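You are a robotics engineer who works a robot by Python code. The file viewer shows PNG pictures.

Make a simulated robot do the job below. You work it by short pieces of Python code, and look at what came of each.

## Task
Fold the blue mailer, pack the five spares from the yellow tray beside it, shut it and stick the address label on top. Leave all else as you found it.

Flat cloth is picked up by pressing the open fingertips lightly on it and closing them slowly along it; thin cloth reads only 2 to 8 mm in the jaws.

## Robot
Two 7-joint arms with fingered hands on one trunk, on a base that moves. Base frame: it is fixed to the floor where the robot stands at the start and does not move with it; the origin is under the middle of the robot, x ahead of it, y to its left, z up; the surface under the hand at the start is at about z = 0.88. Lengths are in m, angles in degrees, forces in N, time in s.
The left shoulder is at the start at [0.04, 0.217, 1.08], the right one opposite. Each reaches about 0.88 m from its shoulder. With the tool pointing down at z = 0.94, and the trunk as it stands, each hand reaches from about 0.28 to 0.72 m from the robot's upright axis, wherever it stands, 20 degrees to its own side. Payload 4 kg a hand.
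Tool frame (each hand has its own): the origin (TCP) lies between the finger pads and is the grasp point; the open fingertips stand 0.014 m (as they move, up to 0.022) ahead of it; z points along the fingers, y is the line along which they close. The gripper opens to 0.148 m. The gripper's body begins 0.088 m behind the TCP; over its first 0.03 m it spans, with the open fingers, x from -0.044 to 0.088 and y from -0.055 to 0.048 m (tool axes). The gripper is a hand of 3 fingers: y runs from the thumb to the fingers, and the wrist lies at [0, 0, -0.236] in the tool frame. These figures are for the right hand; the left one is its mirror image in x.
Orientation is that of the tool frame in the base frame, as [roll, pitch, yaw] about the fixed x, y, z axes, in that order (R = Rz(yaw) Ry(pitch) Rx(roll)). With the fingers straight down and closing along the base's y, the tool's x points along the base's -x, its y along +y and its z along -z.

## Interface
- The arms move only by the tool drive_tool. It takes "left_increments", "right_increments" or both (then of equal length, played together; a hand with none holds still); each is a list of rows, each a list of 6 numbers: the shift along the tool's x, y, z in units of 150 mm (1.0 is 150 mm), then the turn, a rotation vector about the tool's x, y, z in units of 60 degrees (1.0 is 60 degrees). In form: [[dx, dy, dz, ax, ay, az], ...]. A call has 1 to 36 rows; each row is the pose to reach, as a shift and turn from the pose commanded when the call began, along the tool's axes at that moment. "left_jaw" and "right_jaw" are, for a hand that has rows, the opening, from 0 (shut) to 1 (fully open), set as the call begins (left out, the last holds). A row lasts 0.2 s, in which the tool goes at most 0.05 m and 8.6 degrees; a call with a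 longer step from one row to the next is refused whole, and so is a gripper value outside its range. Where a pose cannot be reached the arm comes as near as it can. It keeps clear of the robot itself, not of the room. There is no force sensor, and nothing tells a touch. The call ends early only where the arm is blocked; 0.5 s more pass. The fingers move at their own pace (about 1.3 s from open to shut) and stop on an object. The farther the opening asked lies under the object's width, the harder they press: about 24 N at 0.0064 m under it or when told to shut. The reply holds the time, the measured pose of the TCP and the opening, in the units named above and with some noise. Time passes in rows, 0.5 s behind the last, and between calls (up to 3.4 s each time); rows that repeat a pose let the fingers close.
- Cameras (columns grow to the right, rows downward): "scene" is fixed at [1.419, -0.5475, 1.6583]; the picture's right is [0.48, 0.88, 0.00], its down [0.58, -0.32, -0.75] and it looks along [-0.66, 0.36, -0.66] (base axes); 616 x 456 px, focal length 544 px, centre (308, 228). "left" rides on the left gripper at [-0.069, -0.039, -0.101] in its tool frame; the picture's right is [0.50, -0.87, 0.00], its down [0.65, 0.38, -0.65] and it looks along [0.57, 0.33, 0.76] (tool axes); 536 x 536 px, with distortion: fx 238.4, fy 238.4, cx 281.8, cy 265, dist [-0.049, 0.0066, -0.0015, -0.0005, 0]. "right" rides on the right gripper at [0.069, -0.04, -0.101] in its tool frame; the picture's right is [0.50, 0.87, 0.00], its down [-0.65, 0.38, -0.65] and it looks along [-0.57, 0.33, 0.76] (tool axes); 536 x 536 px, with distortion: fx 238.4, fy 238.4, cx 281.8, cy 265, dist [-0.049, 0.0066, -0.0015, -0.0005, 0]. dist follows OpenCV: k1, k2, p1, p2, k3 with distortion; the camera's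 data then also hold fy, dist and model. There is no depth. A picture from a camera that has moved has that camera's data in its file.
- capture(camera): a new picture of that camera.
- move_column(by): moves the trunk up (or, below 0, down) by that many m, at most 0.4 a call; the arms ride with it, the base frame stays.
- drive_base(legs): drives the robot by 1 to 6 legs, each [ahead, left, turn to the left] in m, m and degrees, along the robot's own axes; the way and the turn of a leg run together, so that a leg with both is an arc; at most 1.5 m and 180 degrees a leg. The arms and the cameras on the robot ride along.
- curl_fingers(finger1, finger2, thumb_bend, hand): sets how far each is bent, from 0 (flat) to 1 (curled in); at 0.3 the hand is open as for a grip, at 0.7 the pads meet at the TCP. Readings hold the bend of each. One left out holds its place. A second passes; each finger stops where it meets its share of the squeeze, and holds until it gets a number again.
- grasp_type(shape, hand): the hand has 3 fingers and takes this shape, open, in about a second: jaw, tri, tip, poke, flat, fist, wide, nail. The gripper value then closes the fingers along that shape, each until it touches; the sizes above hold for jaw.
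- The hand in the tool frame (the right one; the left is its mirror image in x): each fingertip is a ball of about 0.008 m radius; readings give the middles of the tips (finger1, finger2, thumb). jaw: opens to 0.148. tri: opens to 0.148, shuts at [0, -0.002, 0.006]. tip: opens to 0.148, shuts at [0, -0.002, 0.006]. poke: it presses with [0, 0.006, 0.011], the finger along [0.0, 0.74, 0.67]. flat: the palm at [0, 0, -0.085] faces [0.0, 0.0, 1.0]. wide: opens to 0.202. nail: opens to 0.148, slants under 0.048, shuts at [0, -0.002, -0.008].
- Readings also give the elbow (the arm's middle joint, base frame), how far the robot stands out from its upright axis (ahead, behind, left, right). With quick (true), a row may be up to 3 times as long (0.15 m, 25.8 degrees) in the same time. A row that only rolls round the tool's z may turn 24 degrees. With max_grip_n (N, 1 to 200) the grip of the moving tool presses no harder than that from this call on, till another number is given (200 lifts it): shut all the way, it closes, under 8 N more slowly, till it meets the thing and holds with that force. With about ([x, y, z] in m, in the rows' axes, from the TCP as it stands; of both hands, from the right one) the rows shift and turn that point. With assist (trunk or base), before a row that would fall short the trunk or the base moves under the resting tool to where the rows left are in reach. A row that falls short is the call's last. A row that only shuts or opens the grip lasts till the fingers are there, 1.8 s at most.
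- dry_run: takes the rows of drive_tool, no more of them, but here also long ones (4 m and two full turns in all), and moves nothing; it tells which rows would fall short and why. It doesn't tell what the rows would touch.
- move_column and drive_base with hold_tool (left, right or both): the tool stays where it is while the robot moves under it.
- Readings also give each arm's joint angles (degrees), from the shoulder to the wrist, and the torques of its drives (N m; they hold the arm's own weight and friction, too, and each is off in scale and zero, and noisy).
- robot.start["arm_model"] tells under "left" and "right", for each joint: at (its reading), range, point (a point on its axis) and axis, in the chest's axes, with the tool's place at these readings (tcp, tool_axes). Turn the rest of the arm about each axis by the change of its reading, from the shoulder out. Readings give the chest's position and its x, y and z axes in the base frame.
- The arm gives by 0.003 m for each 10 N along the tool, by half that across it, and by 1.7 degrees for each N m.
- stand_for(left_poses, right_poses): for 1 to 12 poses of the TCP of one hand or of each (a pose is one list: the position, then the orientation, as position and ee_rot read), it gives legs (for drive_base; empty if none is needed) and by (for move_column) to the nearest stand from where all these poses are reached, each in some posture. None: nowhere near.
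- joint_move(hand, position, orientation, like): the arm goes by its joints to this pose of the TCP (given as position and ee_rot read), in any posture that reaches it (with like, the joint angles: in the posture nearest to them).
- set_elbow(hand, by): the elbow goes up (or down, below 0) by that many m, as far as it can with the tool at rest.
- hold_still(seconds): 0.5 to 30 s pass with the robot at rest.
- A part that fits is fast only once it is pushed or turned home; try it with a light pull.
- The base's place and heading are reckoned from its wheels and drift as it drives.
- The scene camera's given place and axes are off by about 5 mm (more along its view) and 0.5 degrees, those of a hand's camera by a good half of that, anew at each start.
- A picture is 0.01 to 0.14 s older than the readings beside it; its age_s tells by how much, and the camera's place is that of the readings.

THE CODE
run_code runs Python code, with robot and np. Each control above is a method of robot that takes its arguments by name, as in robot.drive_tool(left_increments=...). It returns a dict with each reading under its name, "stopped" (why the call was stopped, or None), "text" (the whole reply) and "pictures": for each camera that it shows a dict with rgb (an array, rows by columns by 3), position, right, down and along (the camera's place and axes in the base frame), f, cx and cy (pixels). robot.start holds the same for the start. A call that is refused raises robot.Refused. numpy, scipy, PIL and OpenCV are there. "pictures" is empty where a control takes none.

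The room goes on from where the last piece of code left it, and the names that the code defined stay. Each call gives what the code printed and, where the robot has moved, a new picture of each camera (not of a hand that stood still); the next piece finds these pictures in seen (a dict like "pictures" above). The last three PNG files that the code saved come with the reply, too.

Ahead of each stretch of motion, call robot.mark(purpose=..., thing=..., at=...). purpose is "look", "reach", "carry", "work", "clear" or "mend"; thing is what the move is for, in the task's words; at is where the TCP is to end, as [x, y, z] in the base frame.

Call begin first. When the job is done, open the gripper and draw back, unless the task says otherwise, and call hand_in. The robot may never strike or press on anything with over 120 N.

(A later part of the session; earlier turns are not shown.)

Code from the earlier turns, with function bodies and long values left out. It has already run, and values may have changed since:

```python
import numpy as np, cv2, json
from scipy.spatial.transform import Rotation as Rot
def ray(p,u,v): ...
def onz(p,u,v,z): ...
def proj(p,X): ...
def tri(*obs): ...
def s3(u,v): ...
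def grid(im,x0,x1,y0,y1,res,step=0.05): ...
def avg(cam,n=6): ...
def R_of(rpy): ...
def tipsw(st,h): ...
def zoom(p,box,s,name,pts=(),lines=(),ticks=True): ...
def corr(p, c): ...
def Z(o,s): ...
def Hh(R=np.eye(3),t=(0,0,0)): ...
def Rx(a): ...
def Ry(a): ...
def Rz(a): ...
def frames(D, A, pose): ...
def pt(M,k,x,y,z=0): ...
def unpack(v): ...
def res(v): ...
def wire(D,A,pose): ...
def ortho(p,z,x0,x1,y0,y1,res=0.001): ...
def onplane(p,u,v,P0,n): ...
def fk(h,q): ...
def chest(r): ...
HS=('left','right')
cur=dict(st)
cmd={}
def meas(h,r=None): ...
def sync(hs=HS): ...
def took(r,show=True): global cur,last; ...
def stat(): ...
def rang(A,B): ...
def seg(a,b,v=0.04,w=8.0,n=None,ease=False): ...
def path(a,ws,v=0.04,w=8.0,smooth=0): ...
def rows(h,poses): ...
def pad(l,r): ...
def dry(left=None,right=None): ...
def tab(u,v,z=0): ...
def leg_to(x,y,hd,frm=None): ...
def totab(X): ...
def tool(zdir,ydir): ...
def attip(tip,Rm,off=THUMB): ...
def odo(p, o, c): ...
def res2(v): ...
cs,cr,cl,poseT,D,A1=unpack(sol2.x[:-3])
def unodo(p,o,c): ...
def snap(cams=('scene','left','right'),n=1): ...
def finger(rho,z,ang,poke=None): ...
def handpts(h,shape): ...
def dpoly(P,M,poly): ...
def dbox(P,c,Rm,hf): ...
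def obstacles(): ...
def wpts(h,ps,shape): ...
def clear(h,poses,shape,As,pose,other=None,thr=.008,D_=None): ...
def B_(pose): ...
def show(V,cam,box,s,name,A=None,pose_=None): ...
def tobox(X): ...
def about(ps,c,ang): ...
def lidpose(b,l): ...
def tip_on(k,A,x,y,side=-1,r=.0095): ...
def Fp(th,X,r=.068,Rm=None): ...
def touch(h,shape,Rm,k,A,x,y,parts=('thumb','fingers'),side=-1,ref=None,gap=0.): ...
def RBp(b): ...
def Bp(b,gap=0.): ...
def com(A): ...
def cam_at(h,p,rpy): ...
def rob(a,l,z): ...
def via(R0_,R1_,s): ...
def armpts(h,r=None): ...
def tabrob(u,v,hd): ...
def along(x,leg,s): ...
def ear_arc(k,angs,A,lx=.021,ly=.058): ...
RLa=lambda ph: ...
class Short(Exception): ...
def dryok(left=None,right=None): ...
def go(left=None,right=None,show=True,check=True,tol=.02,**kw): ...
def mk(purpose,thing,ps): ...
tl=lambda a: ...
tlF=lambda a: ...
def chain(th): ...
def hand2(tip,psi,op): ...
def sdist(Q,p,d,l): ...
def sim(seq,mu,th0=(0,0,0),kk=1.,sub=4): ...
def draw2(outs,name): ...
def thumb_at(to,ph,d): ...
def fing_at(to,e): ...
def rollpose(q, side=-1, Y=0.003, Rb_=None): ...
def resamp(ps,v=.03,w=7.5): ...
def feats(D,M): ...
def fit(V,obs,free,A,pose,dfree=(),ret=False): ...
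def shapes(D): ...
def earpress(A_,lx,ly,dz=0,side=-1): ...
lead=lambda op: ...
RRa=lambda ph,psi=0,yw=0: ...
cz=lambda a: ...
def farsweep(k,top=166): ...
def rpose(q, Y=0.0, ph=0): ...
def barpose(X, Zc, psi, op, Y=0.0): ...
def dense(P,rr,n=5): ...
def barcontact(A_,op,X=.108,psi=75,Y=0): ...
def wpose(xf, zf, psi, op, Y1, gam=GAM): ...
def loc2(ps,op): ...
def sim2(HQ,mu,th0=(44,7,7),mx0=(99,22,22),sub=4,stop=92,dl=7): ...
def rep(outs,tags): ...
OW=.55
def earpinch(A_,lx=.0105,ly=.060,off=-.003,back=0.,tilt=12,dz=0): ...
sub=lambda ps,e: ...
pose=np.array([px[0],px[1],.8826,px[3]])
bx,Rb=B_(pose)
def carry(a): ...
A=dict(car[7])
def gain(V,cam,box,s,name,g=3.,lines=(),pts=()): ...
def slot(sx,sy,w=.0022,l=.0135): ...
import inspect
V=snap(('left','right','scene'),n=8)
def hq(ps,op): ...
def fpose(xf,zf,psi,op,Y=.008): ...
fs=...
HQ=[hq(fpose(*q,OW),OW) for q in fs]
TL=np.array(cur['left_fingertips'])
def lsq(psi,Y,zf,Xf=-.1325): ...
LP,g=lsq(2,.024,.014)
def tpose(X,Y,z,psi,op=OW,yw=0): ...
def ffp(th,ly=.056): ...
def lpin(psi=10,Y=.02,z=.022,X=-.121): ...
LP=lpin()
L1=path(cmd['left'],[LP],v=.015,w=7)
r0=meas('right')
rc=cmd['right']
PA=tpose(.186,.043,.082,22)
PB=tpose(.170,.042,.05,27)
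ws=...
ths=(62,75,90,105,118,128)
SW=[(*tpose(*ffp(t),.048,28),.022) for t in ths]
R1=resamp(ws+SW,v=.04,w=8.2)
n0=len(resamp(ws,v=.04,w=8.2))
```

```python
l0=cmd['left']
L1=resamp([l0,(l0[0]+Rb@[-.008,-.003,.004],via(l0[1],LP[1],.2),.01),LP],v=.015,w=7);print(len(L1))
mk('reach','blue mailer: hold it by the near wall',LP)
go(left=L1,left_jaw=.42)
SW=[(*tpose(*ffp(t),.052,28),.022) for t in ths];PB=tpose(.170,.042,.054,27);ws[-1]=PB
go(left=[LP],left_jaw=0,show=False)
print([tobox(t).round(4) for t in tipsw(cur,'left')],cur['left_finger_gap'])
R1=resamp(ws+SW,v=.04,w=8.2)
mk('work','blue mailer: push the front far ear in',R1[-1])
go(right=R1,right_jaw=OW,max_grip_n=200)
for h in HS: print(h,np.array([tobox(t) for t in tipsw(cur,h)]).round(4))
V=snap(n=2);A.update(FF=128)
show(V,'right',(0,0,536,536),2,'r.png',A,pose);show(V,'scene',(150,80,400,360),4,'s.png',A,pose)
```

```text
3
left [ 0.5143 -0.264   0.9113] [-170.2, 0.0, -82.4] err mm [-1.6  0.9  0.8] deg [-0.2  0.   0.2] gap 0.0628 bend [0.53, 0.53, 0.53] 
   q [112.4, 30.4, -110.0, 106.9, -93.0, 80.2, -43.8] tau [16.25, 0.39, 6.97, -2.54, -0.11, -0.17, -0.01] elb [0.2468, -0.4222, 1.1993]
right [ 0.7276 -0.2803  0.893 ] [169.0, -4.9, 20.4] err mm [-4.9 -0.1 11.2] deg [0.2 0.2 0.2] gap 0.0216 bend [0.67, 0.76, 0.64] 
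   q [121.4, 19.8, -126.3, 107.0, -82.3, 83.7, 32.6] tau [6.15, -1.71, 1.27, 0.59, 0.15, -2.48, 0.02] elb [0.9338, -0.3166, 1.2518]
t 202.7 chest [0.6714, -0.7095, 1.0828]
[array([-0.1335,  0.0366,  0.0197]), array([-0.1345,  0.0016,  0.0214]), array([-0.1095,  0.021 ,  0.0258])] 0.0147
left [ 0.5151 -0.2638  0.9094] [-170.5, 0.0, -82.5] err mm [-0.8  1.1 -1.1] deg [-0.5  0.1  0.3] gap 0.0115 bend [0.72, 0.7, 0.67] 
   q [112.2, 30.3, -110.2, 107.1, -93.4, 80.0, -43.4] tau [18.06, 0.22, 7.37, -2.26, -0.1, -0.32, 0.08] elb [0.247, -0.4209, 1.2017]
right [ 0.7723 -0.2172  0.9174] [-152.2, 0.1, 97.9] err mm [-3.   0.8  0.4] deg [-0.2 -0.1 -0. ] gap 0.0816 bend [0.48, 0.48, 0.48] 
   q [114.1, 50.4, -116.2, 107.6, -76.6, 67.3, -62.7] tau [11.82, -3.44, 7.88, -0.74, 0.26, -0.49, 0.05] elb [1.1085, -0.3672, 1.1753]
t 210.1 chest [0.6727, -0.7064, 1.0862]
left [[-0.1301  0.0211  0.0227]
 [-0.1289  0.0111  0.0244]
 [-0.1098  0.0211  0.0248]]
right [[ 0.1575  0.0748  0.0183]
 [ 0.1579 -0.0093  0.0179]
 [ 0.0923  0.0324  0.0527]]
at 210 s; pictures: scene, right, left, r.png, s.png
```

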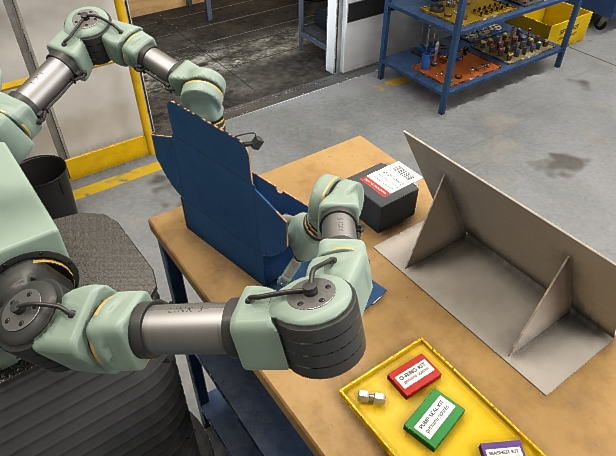

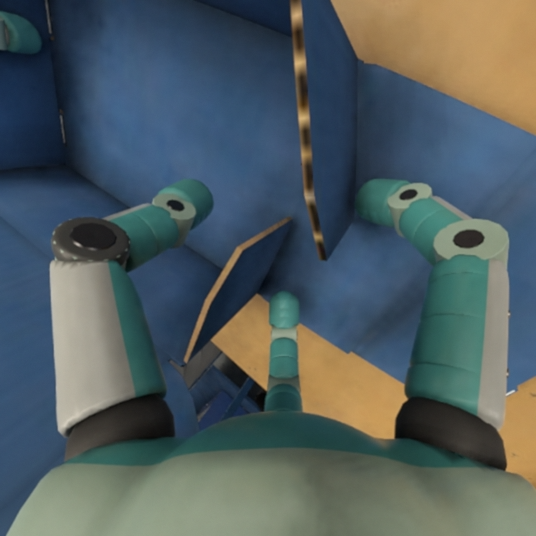

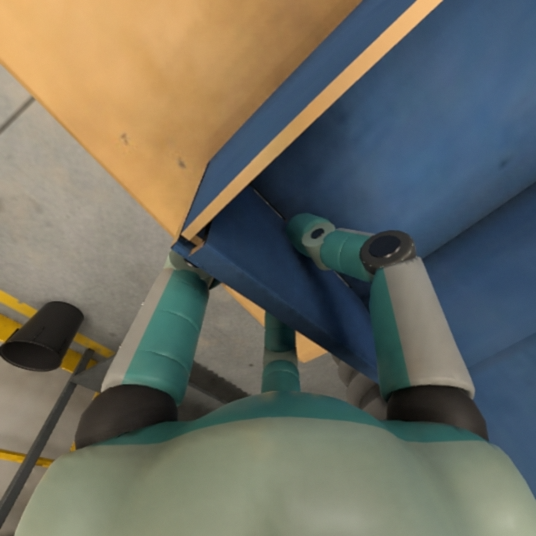

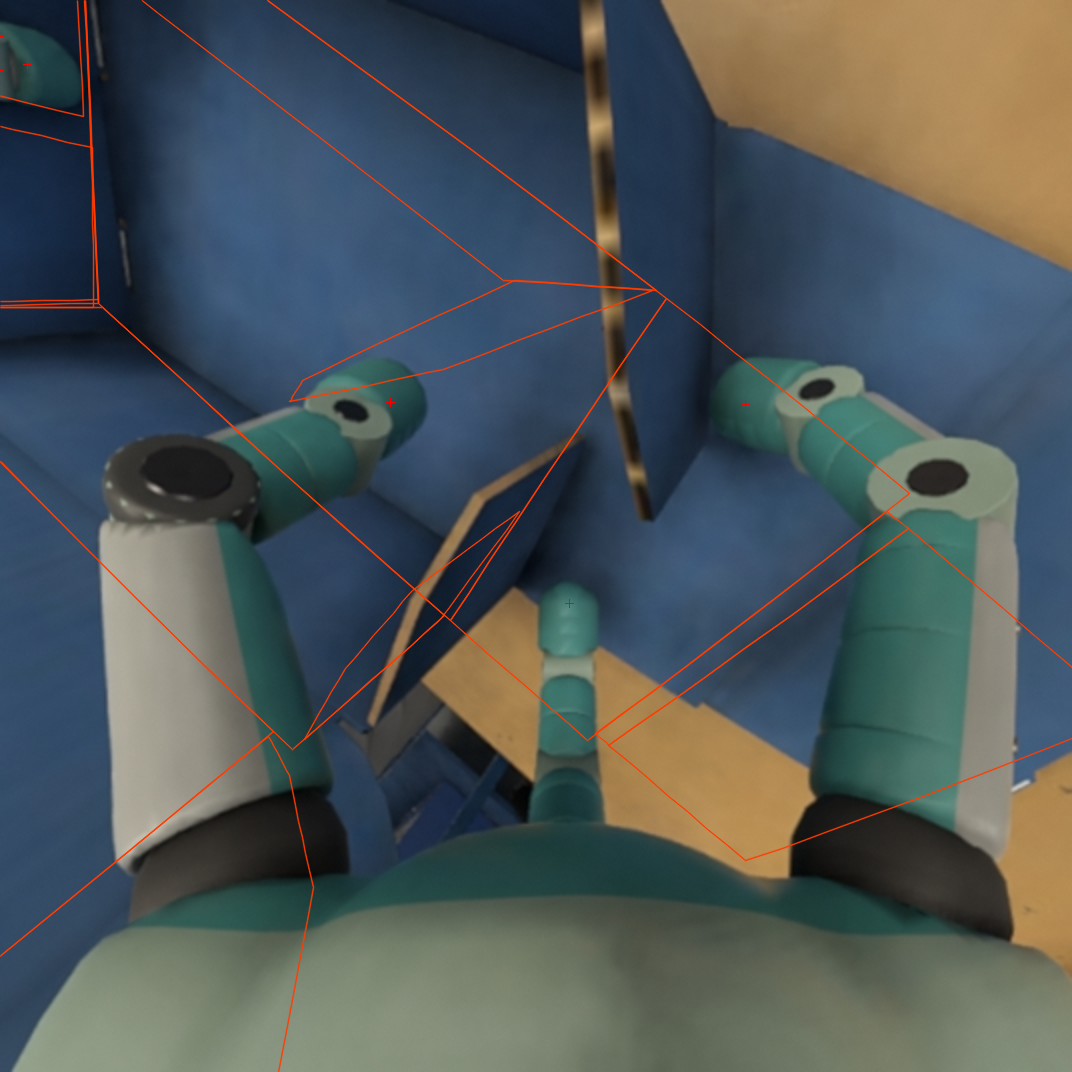

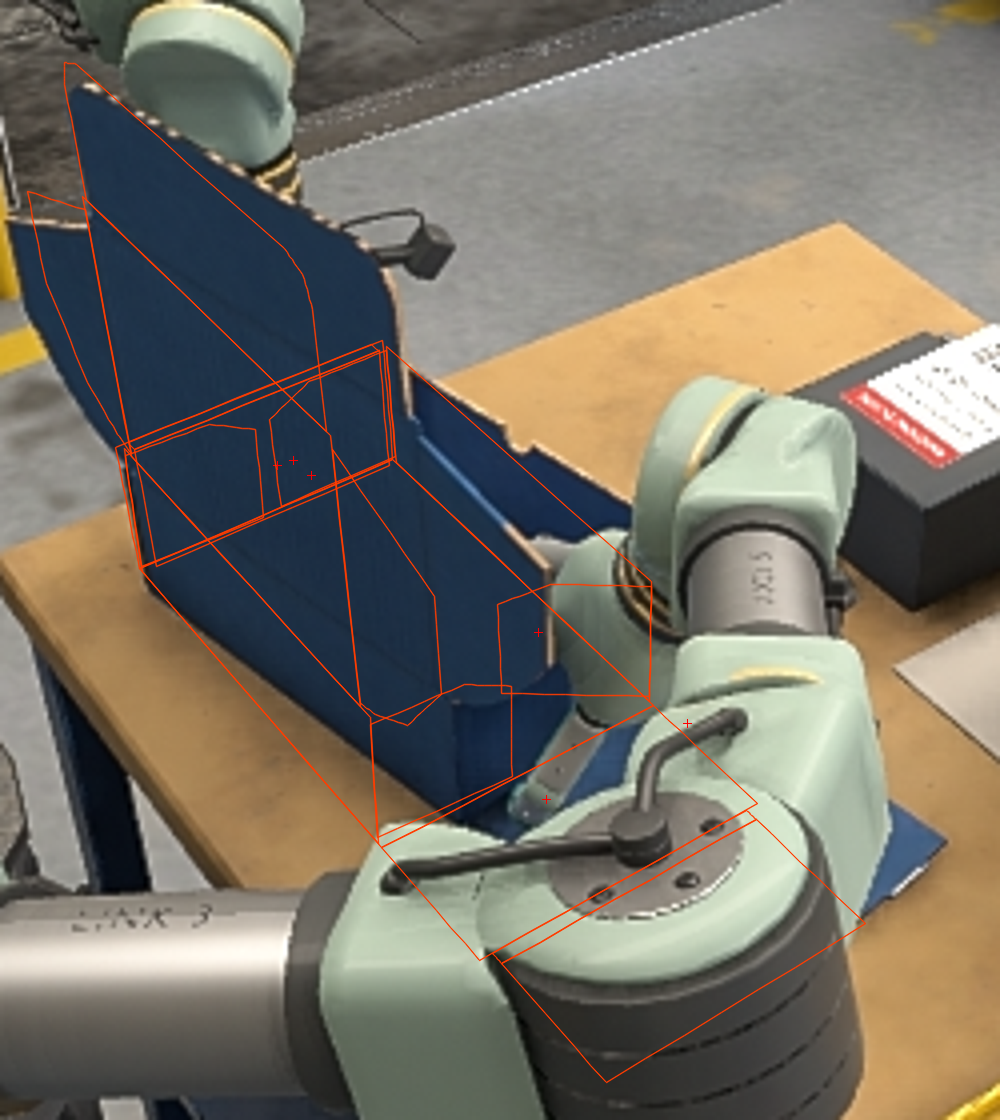

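```python
zr=Z((0,0),2);zs=Z((150,80),4)
obs={'right':{'FF2m':zr(647,518),'FF3m':zr(617,388),'BF2m':zr(585,432),'BF3m':zr(478,495),'BF4m':zr(372,722),'tabNm':zr(125,255),'oF2':zr(697,708),'tabFm':zr(1020,787)},
 'scene':{'iF3':zs(947,843),'tabFp':zs(908,880),'base0o':zs(150,592),'B2o':zs(452,703) }}
Ft=feats(D,frames(D,A,pose));print({k:tobox(Ft[k]).round(3) for k in('B2o','B3o','oF2','oF3','tabFp','tabNm','dF3','dF4','dF5','dF2')})
obs['scene']['B3o']=obs['scene'].pop('B2o') if tobox(Ft['B3o'])[0]>0 else obs['scene']['B2o']
A2,p2=fit(V,obs,['x','y','yaw','FF','BF','F','B'],{**A,'FF':88},pose+[0,.02,0,10])
show(V,'right',(0,0,536,536),2,'r.png',A2,p2);show(V,'scene',(150,80,400,360),4,'s.png',A2,p2);show(V,'left',(0,0,536,536),2,'l.png',A2,p2)
```

```text
{'B2o': array([-0.12 , -0.08 ,  0.083]), 'B3o': array([ 0.12 , -0.08 ,  0.083]), 'oF2': array([ 0.206, -0.08 ,  0.   ]), 'oF3': array([0.206, 0.08 , 0.   ]), 'tabFp': array([ 0.294, -0.042, -0.003]), 'tabNm': array([-0.113, -0.042,  0.002]), 'dF3': array([ 0.185, -0.077,  0.148]), 'dF4': array([ 0.185, -0.077,  0.202]), 'dF5': array([ 0.112, -0.077,  0.229]), 'dF2': array([ 0.154, -0.077,  0.105])}
fit {'x': (0.6397, 0.0012), 'y': (-0.2521, 0.0011), 'yaw': (16.7, 0.4), 'FF': (60.1, 1.5), 'BF': (84.7, 2.0), 'F': (89.0, 1.9), 'B': (108.4, 1.5)} rms 17.8 table [0.187  0.1576 0.8826]
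at 210 s; pictures: r.png, s.png, l.png
```

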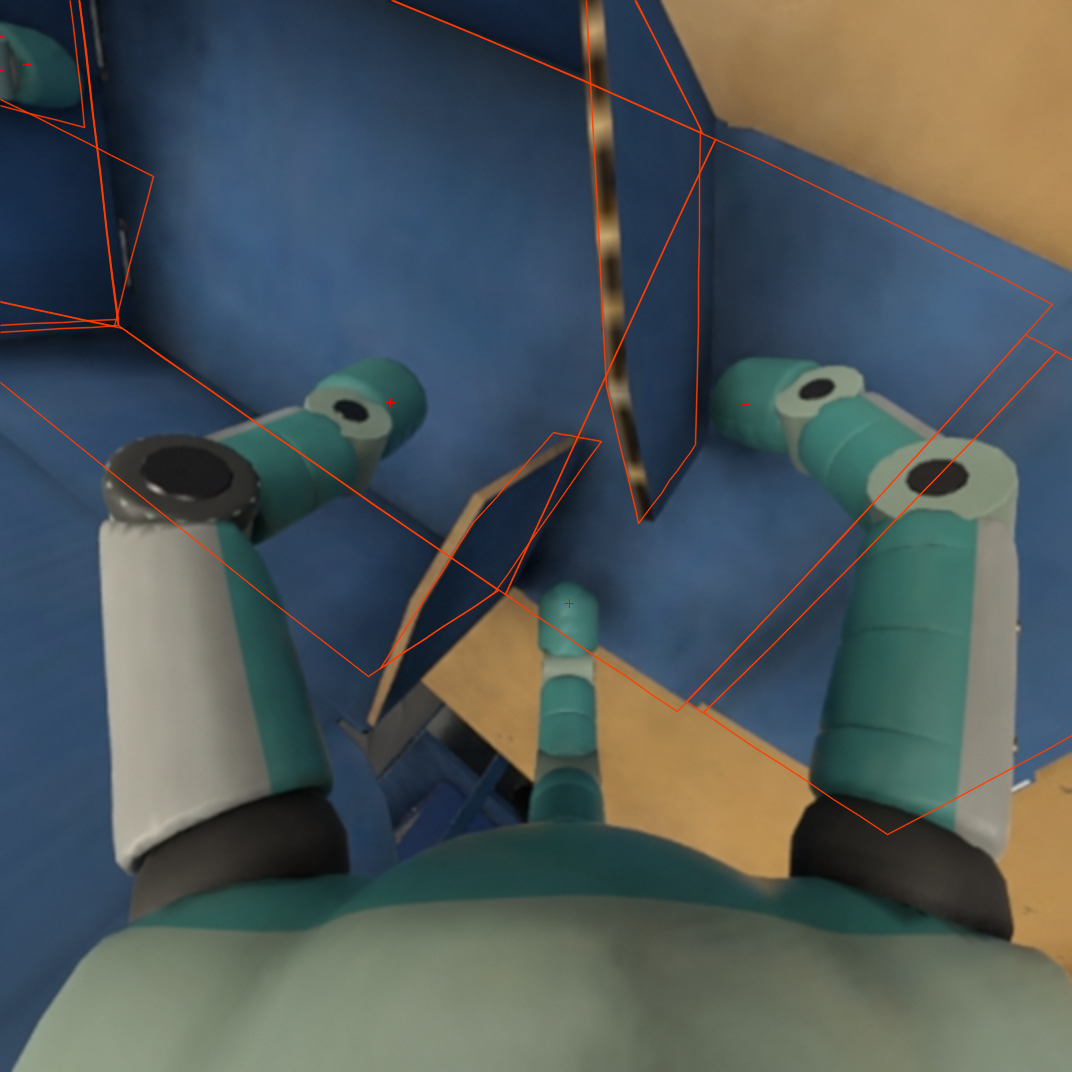

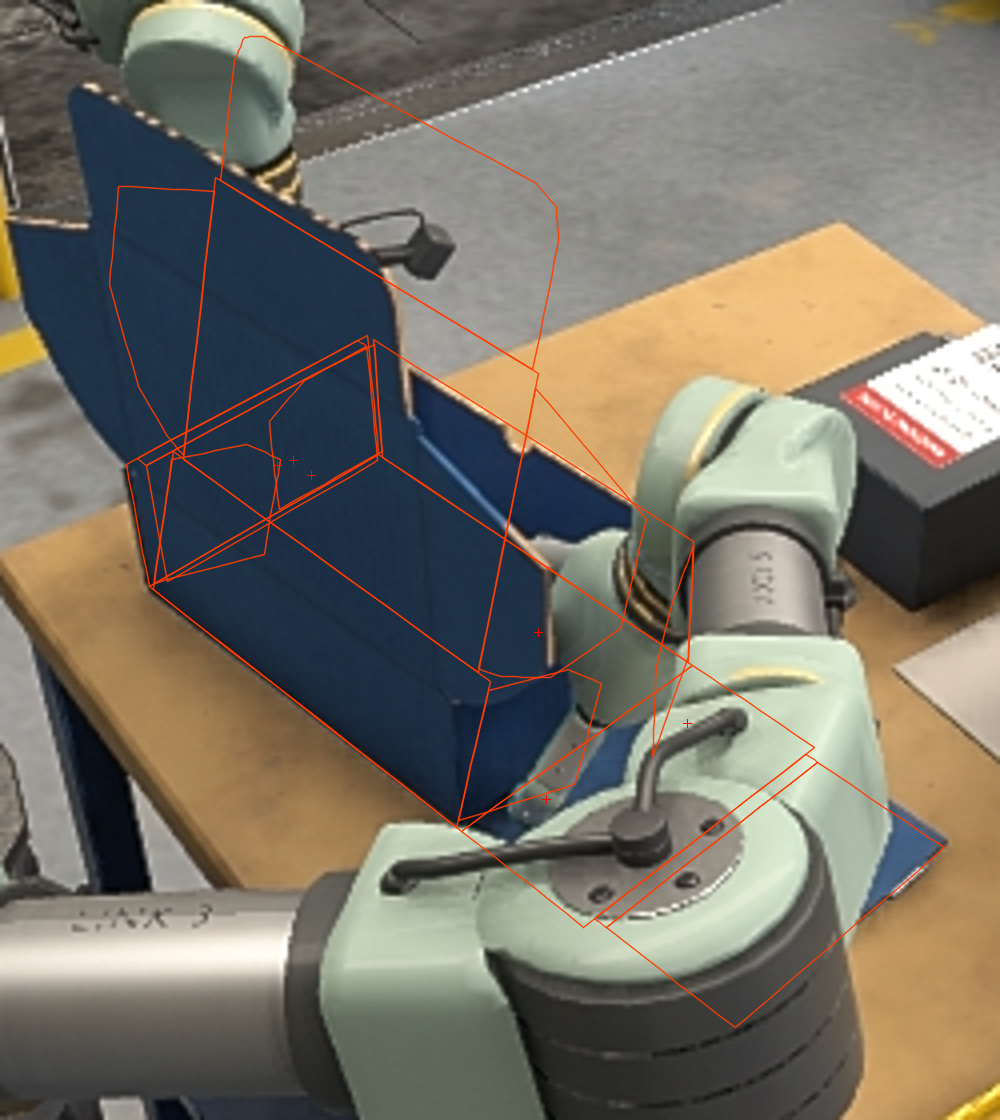

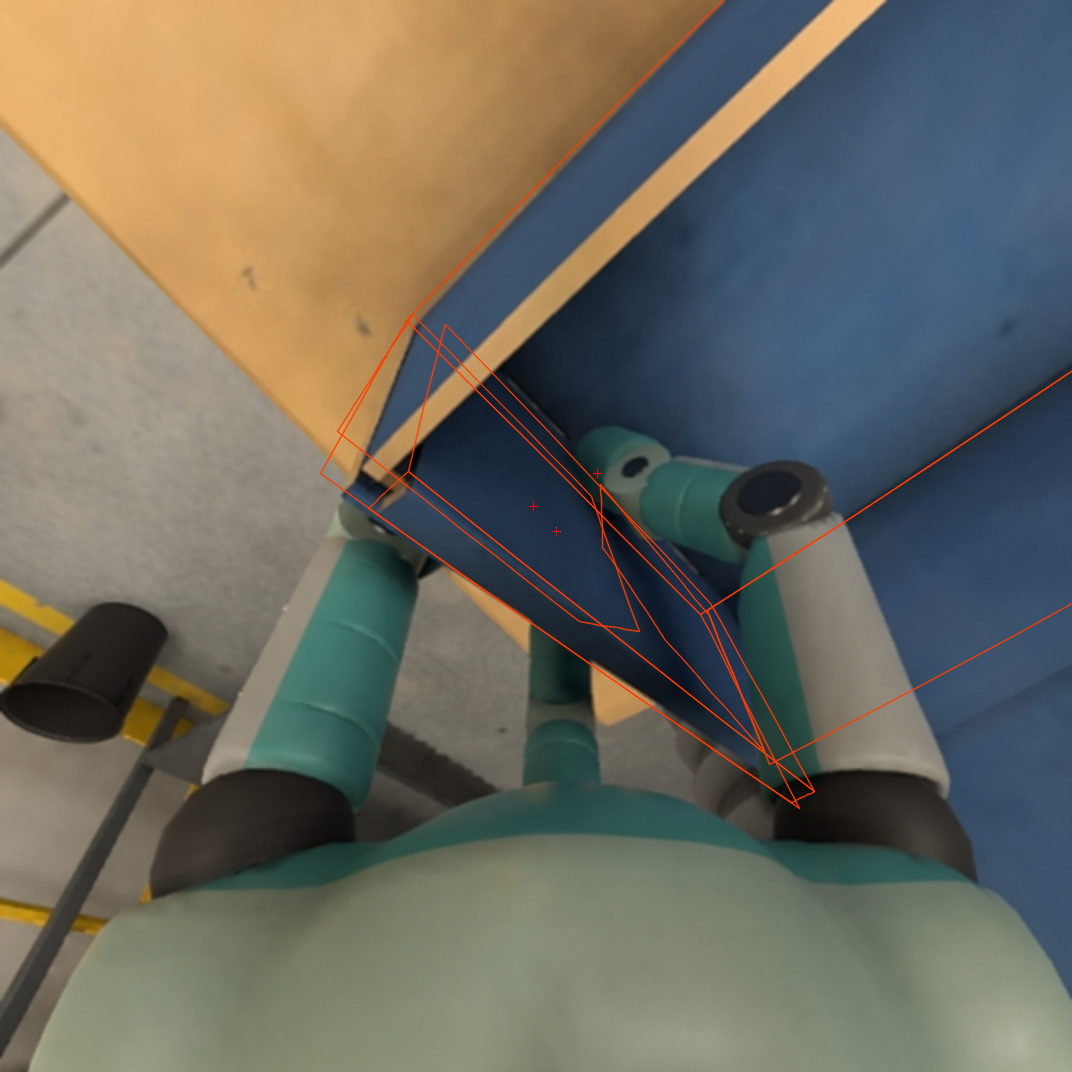

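```python
zl=Z((0,0),2)
obs={'right':{'FF2m':zr(647,518),'FF3m':zr(617,388),'BF1m':zr(585,432),'BF2m':zr(478,495),'BF3m':zr(412,598),'BF4m':zr(372,722),'tabNm':zr(125,255),'oF2':zr(697,708),'tabFp':zr(1020,787)},
 'scene':{'iF3':zs(947,843),'tabFm':zs(908,880),'base0o':zs(150,592),'B3o':zs(452,703),'dF4':zs(550,577),'dF3':zs(553,662),'dN4':zs(8,218)}}
A2,p2=fit(V,obs,['x','y','yaw','FF','BF','F','B','L'],{**A,'FF':62},p2)
show(V,'right',(0,0,536,536),2,'r.png',A2,p2);show(V,'scene',(150,80,400,360),4,'s.png',A2,p2)
A,pose=A2,p2;bx,Rb=B_(pose)
for h in HS: print(h,np.array([tobox(t) for t in tipsw(cur,h)]).round(4))
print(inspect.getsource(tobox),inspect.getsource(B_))
```

```text
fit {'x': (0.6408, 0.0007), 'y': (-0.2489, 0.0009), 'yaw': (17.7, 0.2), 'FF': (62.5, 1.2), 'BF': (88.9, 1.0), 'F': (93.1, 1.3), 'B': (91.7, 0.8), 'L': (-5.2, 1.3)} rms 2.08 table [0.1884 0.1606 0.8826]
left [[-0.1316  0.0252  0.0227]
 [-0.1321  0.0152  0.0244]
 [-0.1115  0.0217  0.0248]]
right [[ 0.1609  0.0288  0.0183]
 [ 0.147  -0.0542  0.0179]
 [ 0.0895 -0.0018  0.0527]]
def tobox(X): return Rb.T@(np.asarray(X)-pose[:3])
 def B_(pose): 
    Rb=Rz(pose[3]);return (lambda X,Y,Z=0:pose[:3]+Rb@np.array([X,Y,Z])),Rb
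at 210 s; pictures: r.png, s.png
```

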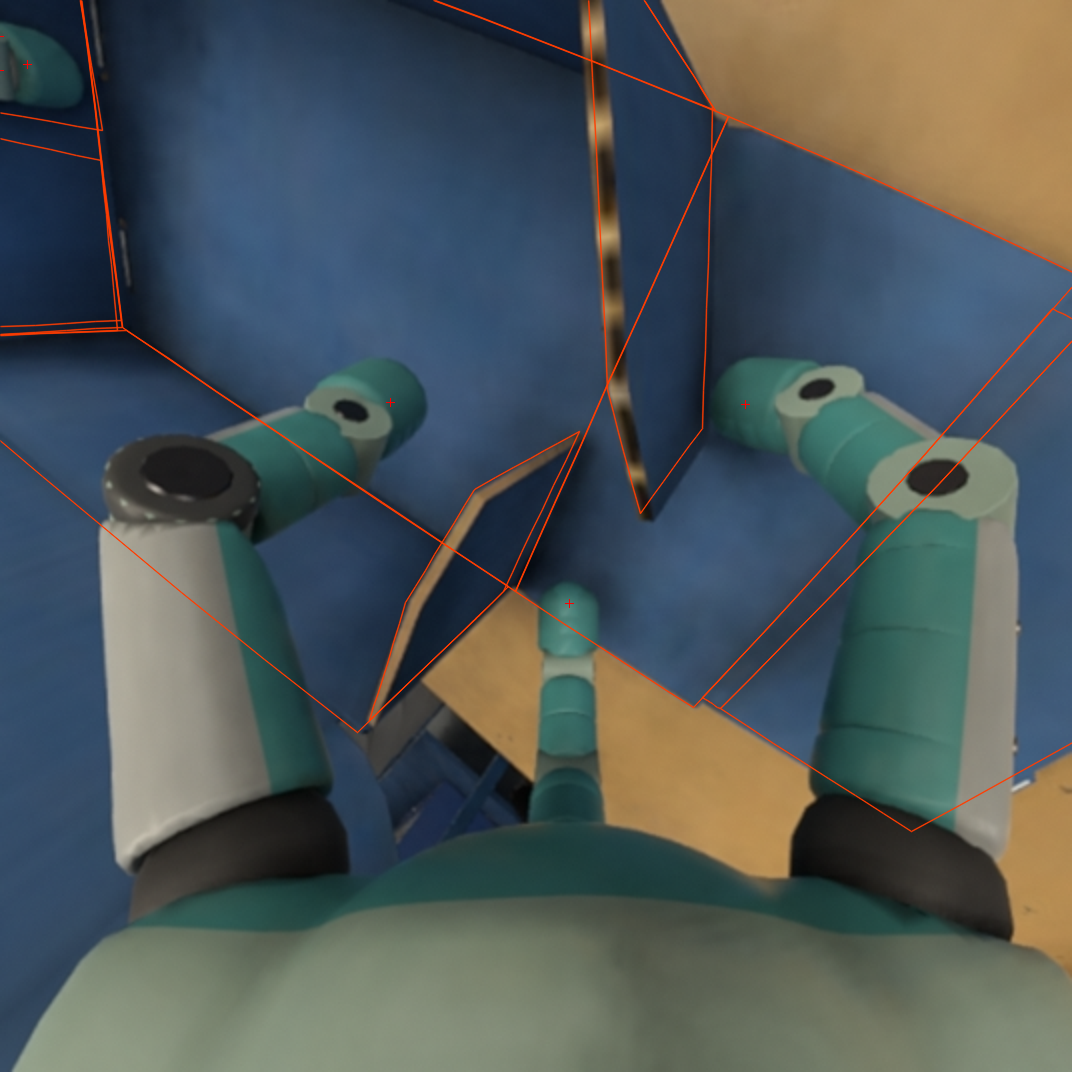

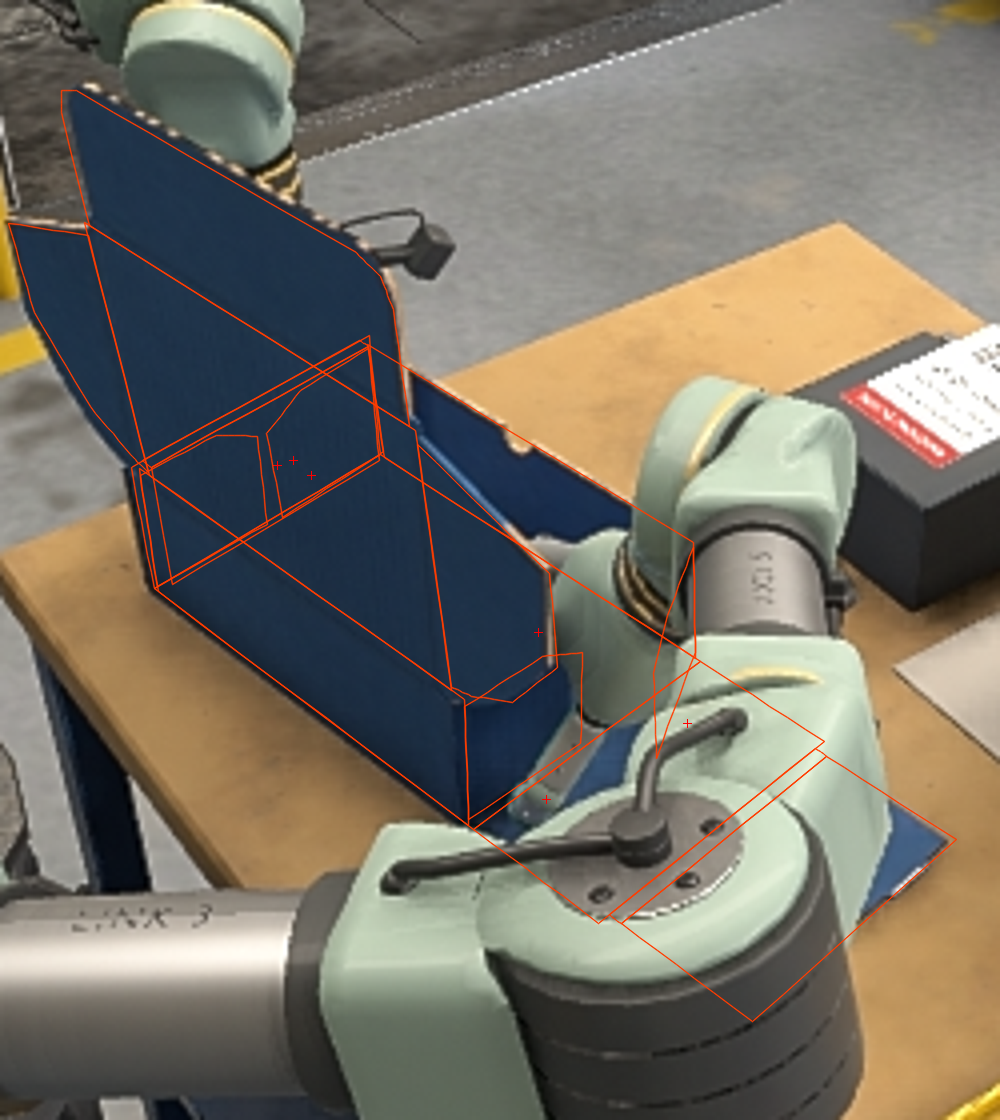

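```python
push=[cmd['right'],(*fpose(-.018,.018,28,OW,Y=-.006),.018),(*fpose(.004,.018,28,OW,Y=0),.018),(*fpose(.025,.018,28,OW,Y=0),.018)]
back=[push[-1][:2],fpose(.005,.03,36,OW,0),fpose(-.02,.044,44,OW,0),fpose(-.06,.046,51,OW,0),fpose(-.14,.038,57,OW,0),fpose(-.235,.034,58,OW,0)]
Rp=resamp(push,v=.018,w=6);Rk=resamp(back,v=.04,w=8.2);print(len(Rp),len(Rk))
clear('right',Rp,OW,A,pose,thr=.006);print();clear('right',Rk,OW,{**A,'FF':88},pose,thr=.008)
Ld=(LP[0]+[0,0,-.006],LP[1])
print(dryok([Ld],Rp+Rk))
mk('mend','blue mailer: push both far ears in past square',Rp[-1])
go(left=[Ld],right=Rp)
V=snap(('right',),n=1);show(V,'right',(0,0,536,536),2,'r.png',{**A,'FF':132,'BF':132},pose)
```

```text
5 8
   right ('fingers', 'FF') min -9.5 mm at 2 rows 0 - 4
   right ('fingers', 'BF') min -9.5 mm at 4 rows 2 - 4

   right ('fingers', 'BF') min -8.4 mm at 0 rows 0 - 0
   right ('fingers', 'FF') min -8.9 mm at 0 rows 0 - 1
(True, 'every row is in reach\nleft fingertips at the last pose, as now bent (base frame): [[0.508, -0.265, 0.9], [0.51, -0.275, 0.902], [0.528, -0.262, 0.902]]\nright fingertips at the last pose, as now bent (base frame): [[0.966, -0.1, 0.917], [0.992, -0.18, 0.917], [0.942, -0.152, 0.98]]')
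left [ 0.5152 -0.2628  0.9085] [-170.3, 0.1, -82.5] err mm [-0.7  2.1  4. ] deg [-0.3 -0.   0.3] gap 0.0117 bend [0.72, 0.7, 0.67] 
   q [112.0, 30.5, -110.2, 107.1, -93.6, 79.8, -43.4] tau [12.96, -0.23, 3.07, -1.78, -0.18, -0.12, 0.01] elb [0.2474, -0.4217, 1.1999]
right [ 0.7134 -0.2251  0.9187] [-152.1, 0.3, 107.6] err mm [-3.4 -0.4  1.4] deg [-0.1 -0.2  0.2] gap 0.0817 bend [0.48, 0.48, 0.48] 
   q [112.0, 40.8, -114.5, 103.5, -72.8, 67.4, -68.4] tau [12.23, -1.27, 8.1, -0.59, 0.49, -0.63, -0.01] elb [1.0552, -0.3328, 1.1855]
t 212.0 chest [0.6731, -0.7079, 1.0842]
at 212 s; pictures: scene, right, r.png
```

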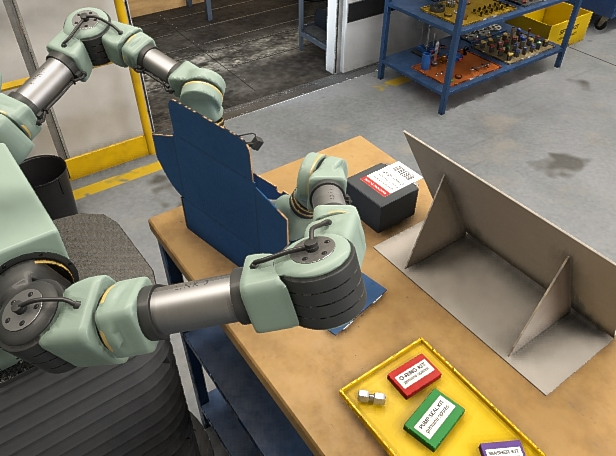

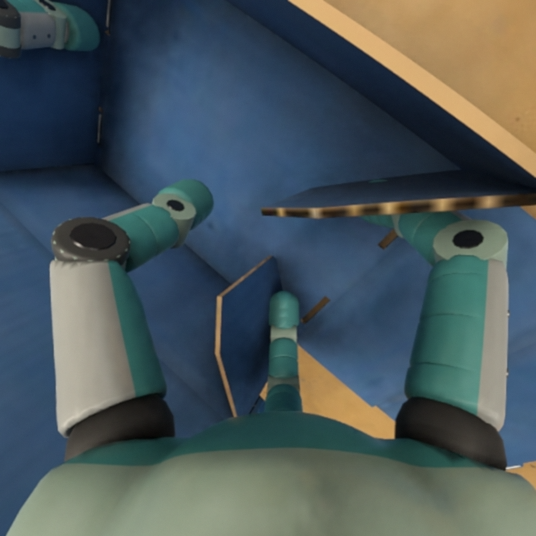

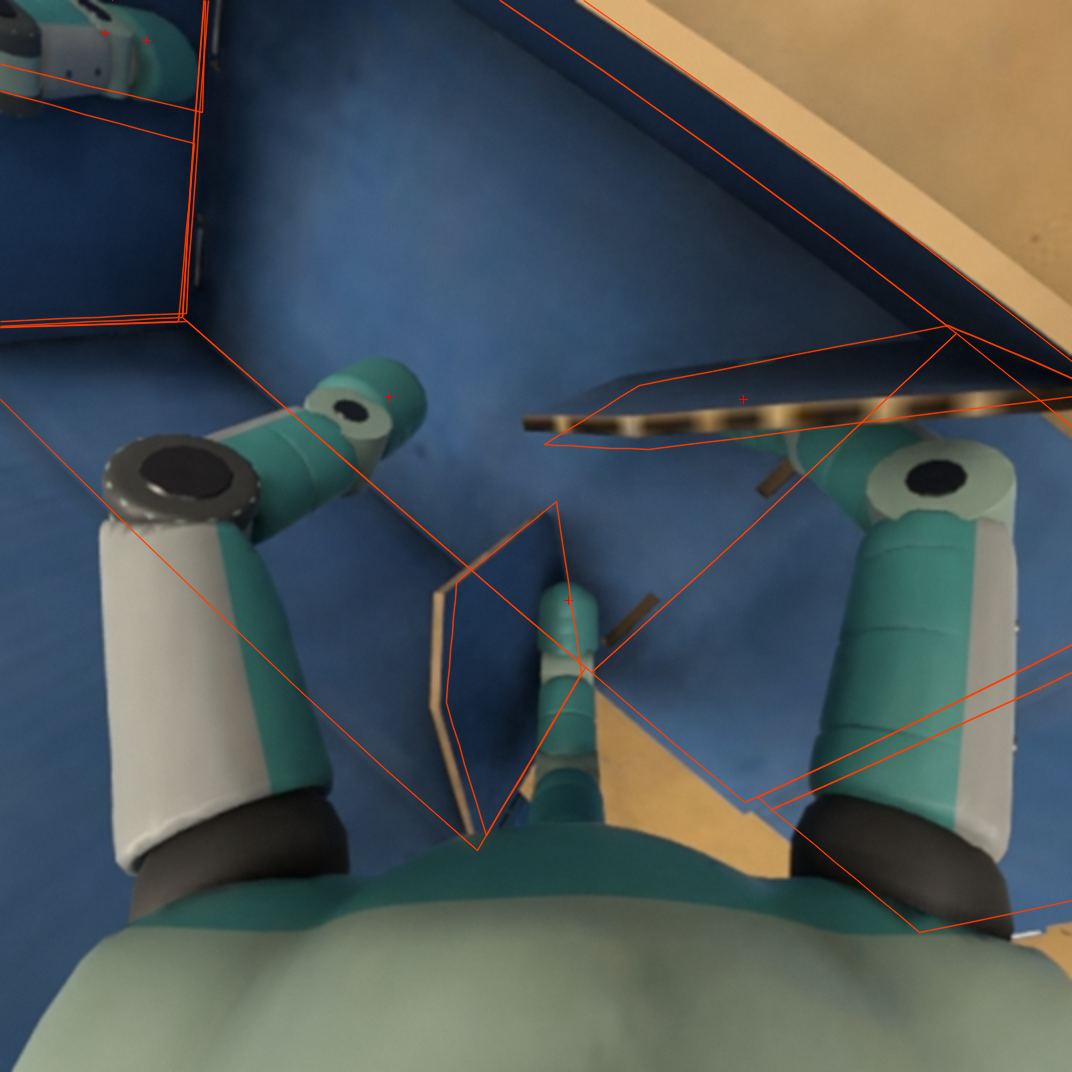

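```python
Cp=bx(-.1217,.021,.023);Yb=Rb[:,1]
def rock(d,dz=-.003):
    Q=Rot.from_rotvec(-np.radians(d)*Yb).as_matrix();return (Cp+Q@(LP[0]-Cp)+Rb@[-.009*d/40,0,dz],Q@LP[1])
Lk=[cmd['left']]*6+[rock(d) for d in np.linspace(0,36,7)[1:]]
clear('left',Lk[-1:],.12,{**A,'ry':-15},np.r_[pose[:2],pose[2]+.033,pose[3]],thr=.006)
print(dryok(Lk,Rk))
mk('work','blue mailer: rock it up so that a finger gets under the far wall',Lk[-1])
go(left=Lk,right=Rk)
for h in HS: print(h,np.array([tobox(t) for t in tipsw(cur,h)]).round(4))
V=snap(n=2)
show(V,'right',(0,0,536,536),2,'r.png',{**A,'FF':88,'BF':88},pose);show(V,'scene',(120,60,420,360),3.5,'s.png')
```

```text
left ('thumb', 'FN') min -4.5 mm at 0 rows 0 - 0
   left ('thumb', 'oN') min -1.5 mm at 0 rows 0 - 0
   left ('thumb', 'sN') min -7.0 mm at 0 rows 0 - 0
   left ('thumb', 'iN') min -9.5 mm at 0 rows 0 - 0
   left ('fingers', 'FN') min 1.5 mm at 0 rows 0 - 0
   left ('fingers', 'oN') min -1.8 mm at 0 rows 0 - 0
   left ('fingers', 'table') min 4.2 mm at 0 rows 0 - 0
(True, 'every row is in reach\nleft fingertips at the last pose, as now bent (base frame): [[0.502, -0.267, 0.897], [0.503, -0.277, 0.899], [0.517, -0.266, 0.91]]\nright fingertips at the last pose, as now bent (base frame): [[0.966, -0.1, 0.917], [0.992, -0.18, 0.917], [0.942, -0.152, 0.98]]')
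left [ 0.5057 -0.2671  0.9049] [-134.6, 5.7, -80.8] err mm [-0.1  1.  -0.4] deg [-0.1  0.4  0.3] gap 0.0115 bend [0.72, 0.7, 0.67] 
   q [92.0, 53.8, -95.3, 114.3, -81.0, 52.8, -55.7] tau [15.76, 1.24, 7.29, -0.85, 0.3, -0.51, 0.1] elb [0.1421, -0.5078, 1.0901]
right [ 0.9699 -0.1422  0.9405] [-122.2, 0.1, 107.7] err mm [-5.   0.1  0.1] deg [-0.2 -0.1  0.1] gap 0.0809 bend [0.48, 0.48, 0.48] 
   q [96.5, 53.3, -111.4, 43.7, -67.3, 128.4, -154.3] tau [13.1, -0.4, 5.32, -0.67, 0.82, 0.65, 0.0] elb [1.1175, -0.3593, 1.0994]
t 215.7 chest [0.6738, -0.7068, 1.0858]
left [[-0.1377  0.0249  0.0147]
 [-0.1392  0.0149  0.0158]
 [-0.1228  0.0214  0.0282]]
right [[ 0.3531  0.0436  0.0344]
 [ 0.3534 -0.0409  0.0342]
 [ 0.315   0.0018  0.0965]]
Traceback (most recent call last):
  File "code132", line 11, in <module>
    show(V,'right',(0,0,536,536),2,'r.png',{**A,'FF':88,'BF':88},pose);show(V,'scene',(120,60,420,360),3.5,'s.png')
                                                                       ~~~~^^^^^^^^^^^^^^^^^^^^^^^^^^^^^^^^^^^^^^^^
  File "code20", line 26, in show
    zoom(V[cam],box,s,name,T[(T-V[cam]['position'])@V[cam]['along']>.02],wire(D,A,pose_) if A is not None else ())
    ~~~~^^^^^^^^^^^^^^^^^^^^^^^^^^^^^^^^^^^^^^^^^^^^^^^^^^^^^^^^^^^^^^^^^^^^^^^^^^^^^^^^^^^^^^^^^^^^^^^^^^^^^^^^^^
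  File "code4", line 7, in zoom
    im=Image.fromarray(p['rgb']).crop(box); im=np.array(im.resize((im.width*s,im.height*s),Image.BICUBIC))
                                                        ~~~~~~~~~^^^^^^^^^^^^^^^^^^^^^^^^^^^^^^^^^^^^^^^^
TypeError: 'float' object cannot be interpreted as an integer
at 216 s; pictures: scene, right, left, r.png
```

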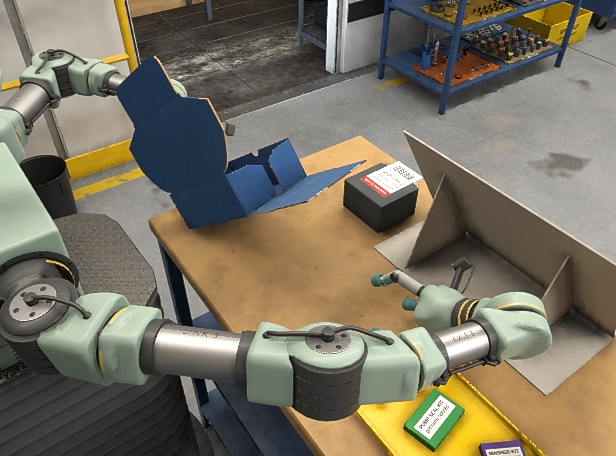

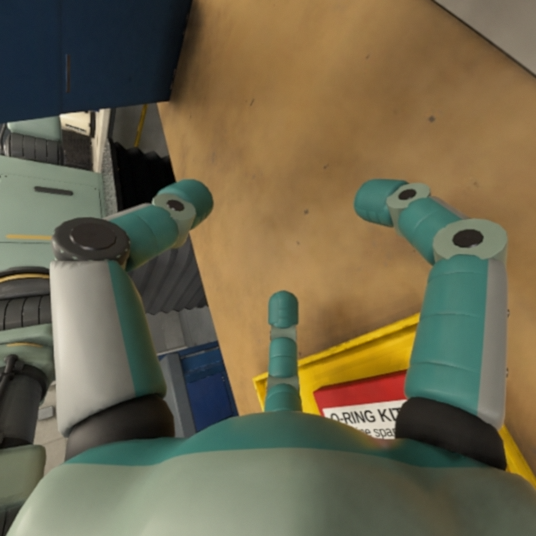

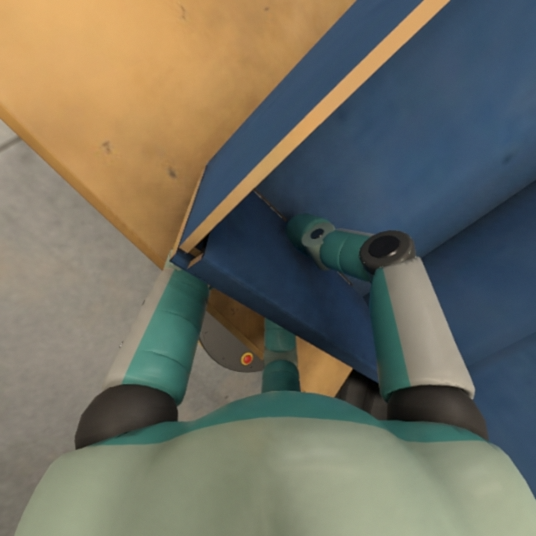

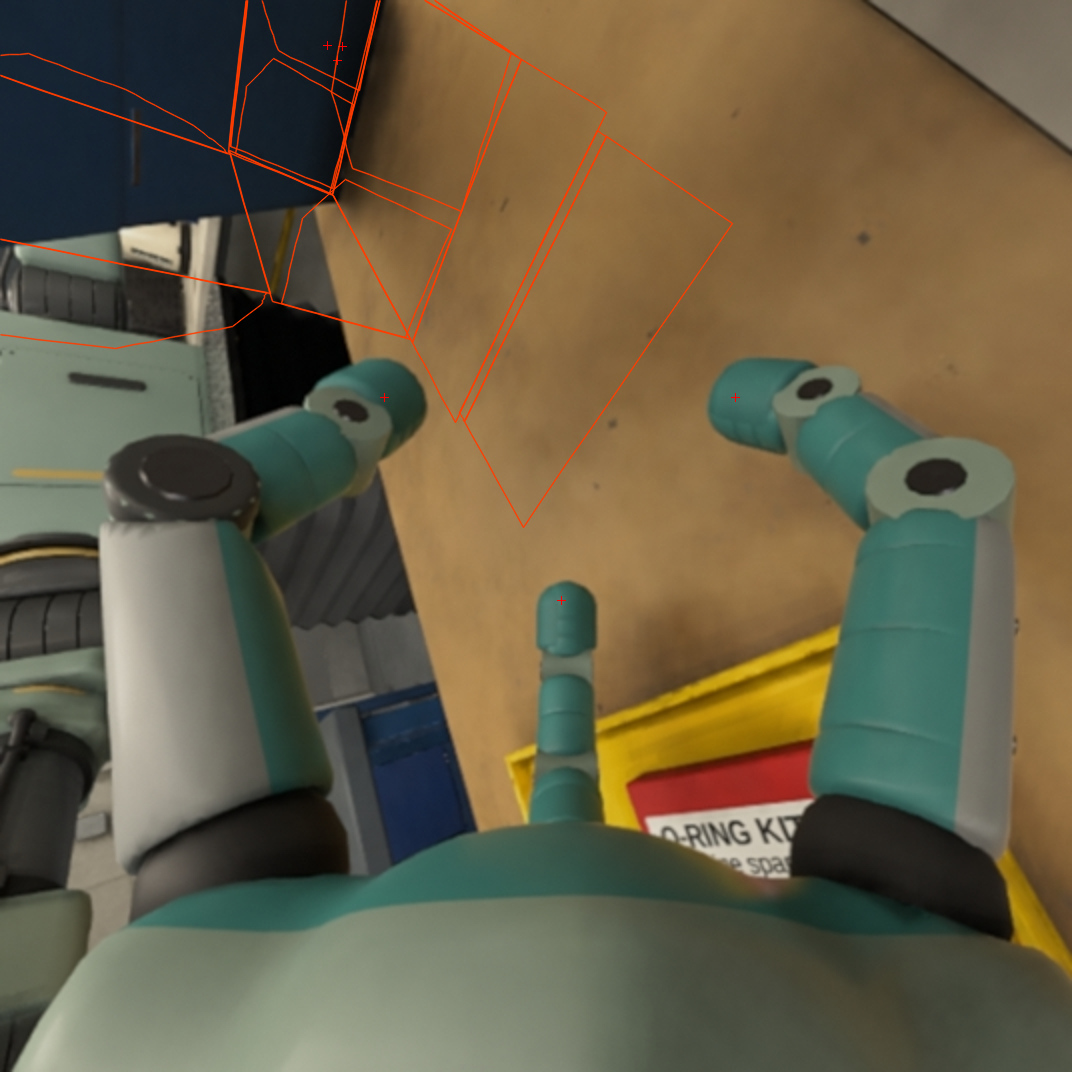

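```python
def tilted(pose0,al):
    R0=Rz(pose0[3]);piv=np.array([-D['a']-.003,0,-.003]);return np.r_[pose0[:3]+R0@(piv-Ry(-al)@piv),pose0[3]]
At={**A,'FF':88,'BF':88,'ry':-34};pt_=tilted(pose,34)
zs=show(V,'scene',(105,45,385,245),5,'s.png');show(V,'scene',(105,45,385,245),5,'s2.png',At,pt_)
```

```text
at 216 s; pictures: s.png, s2.png
```

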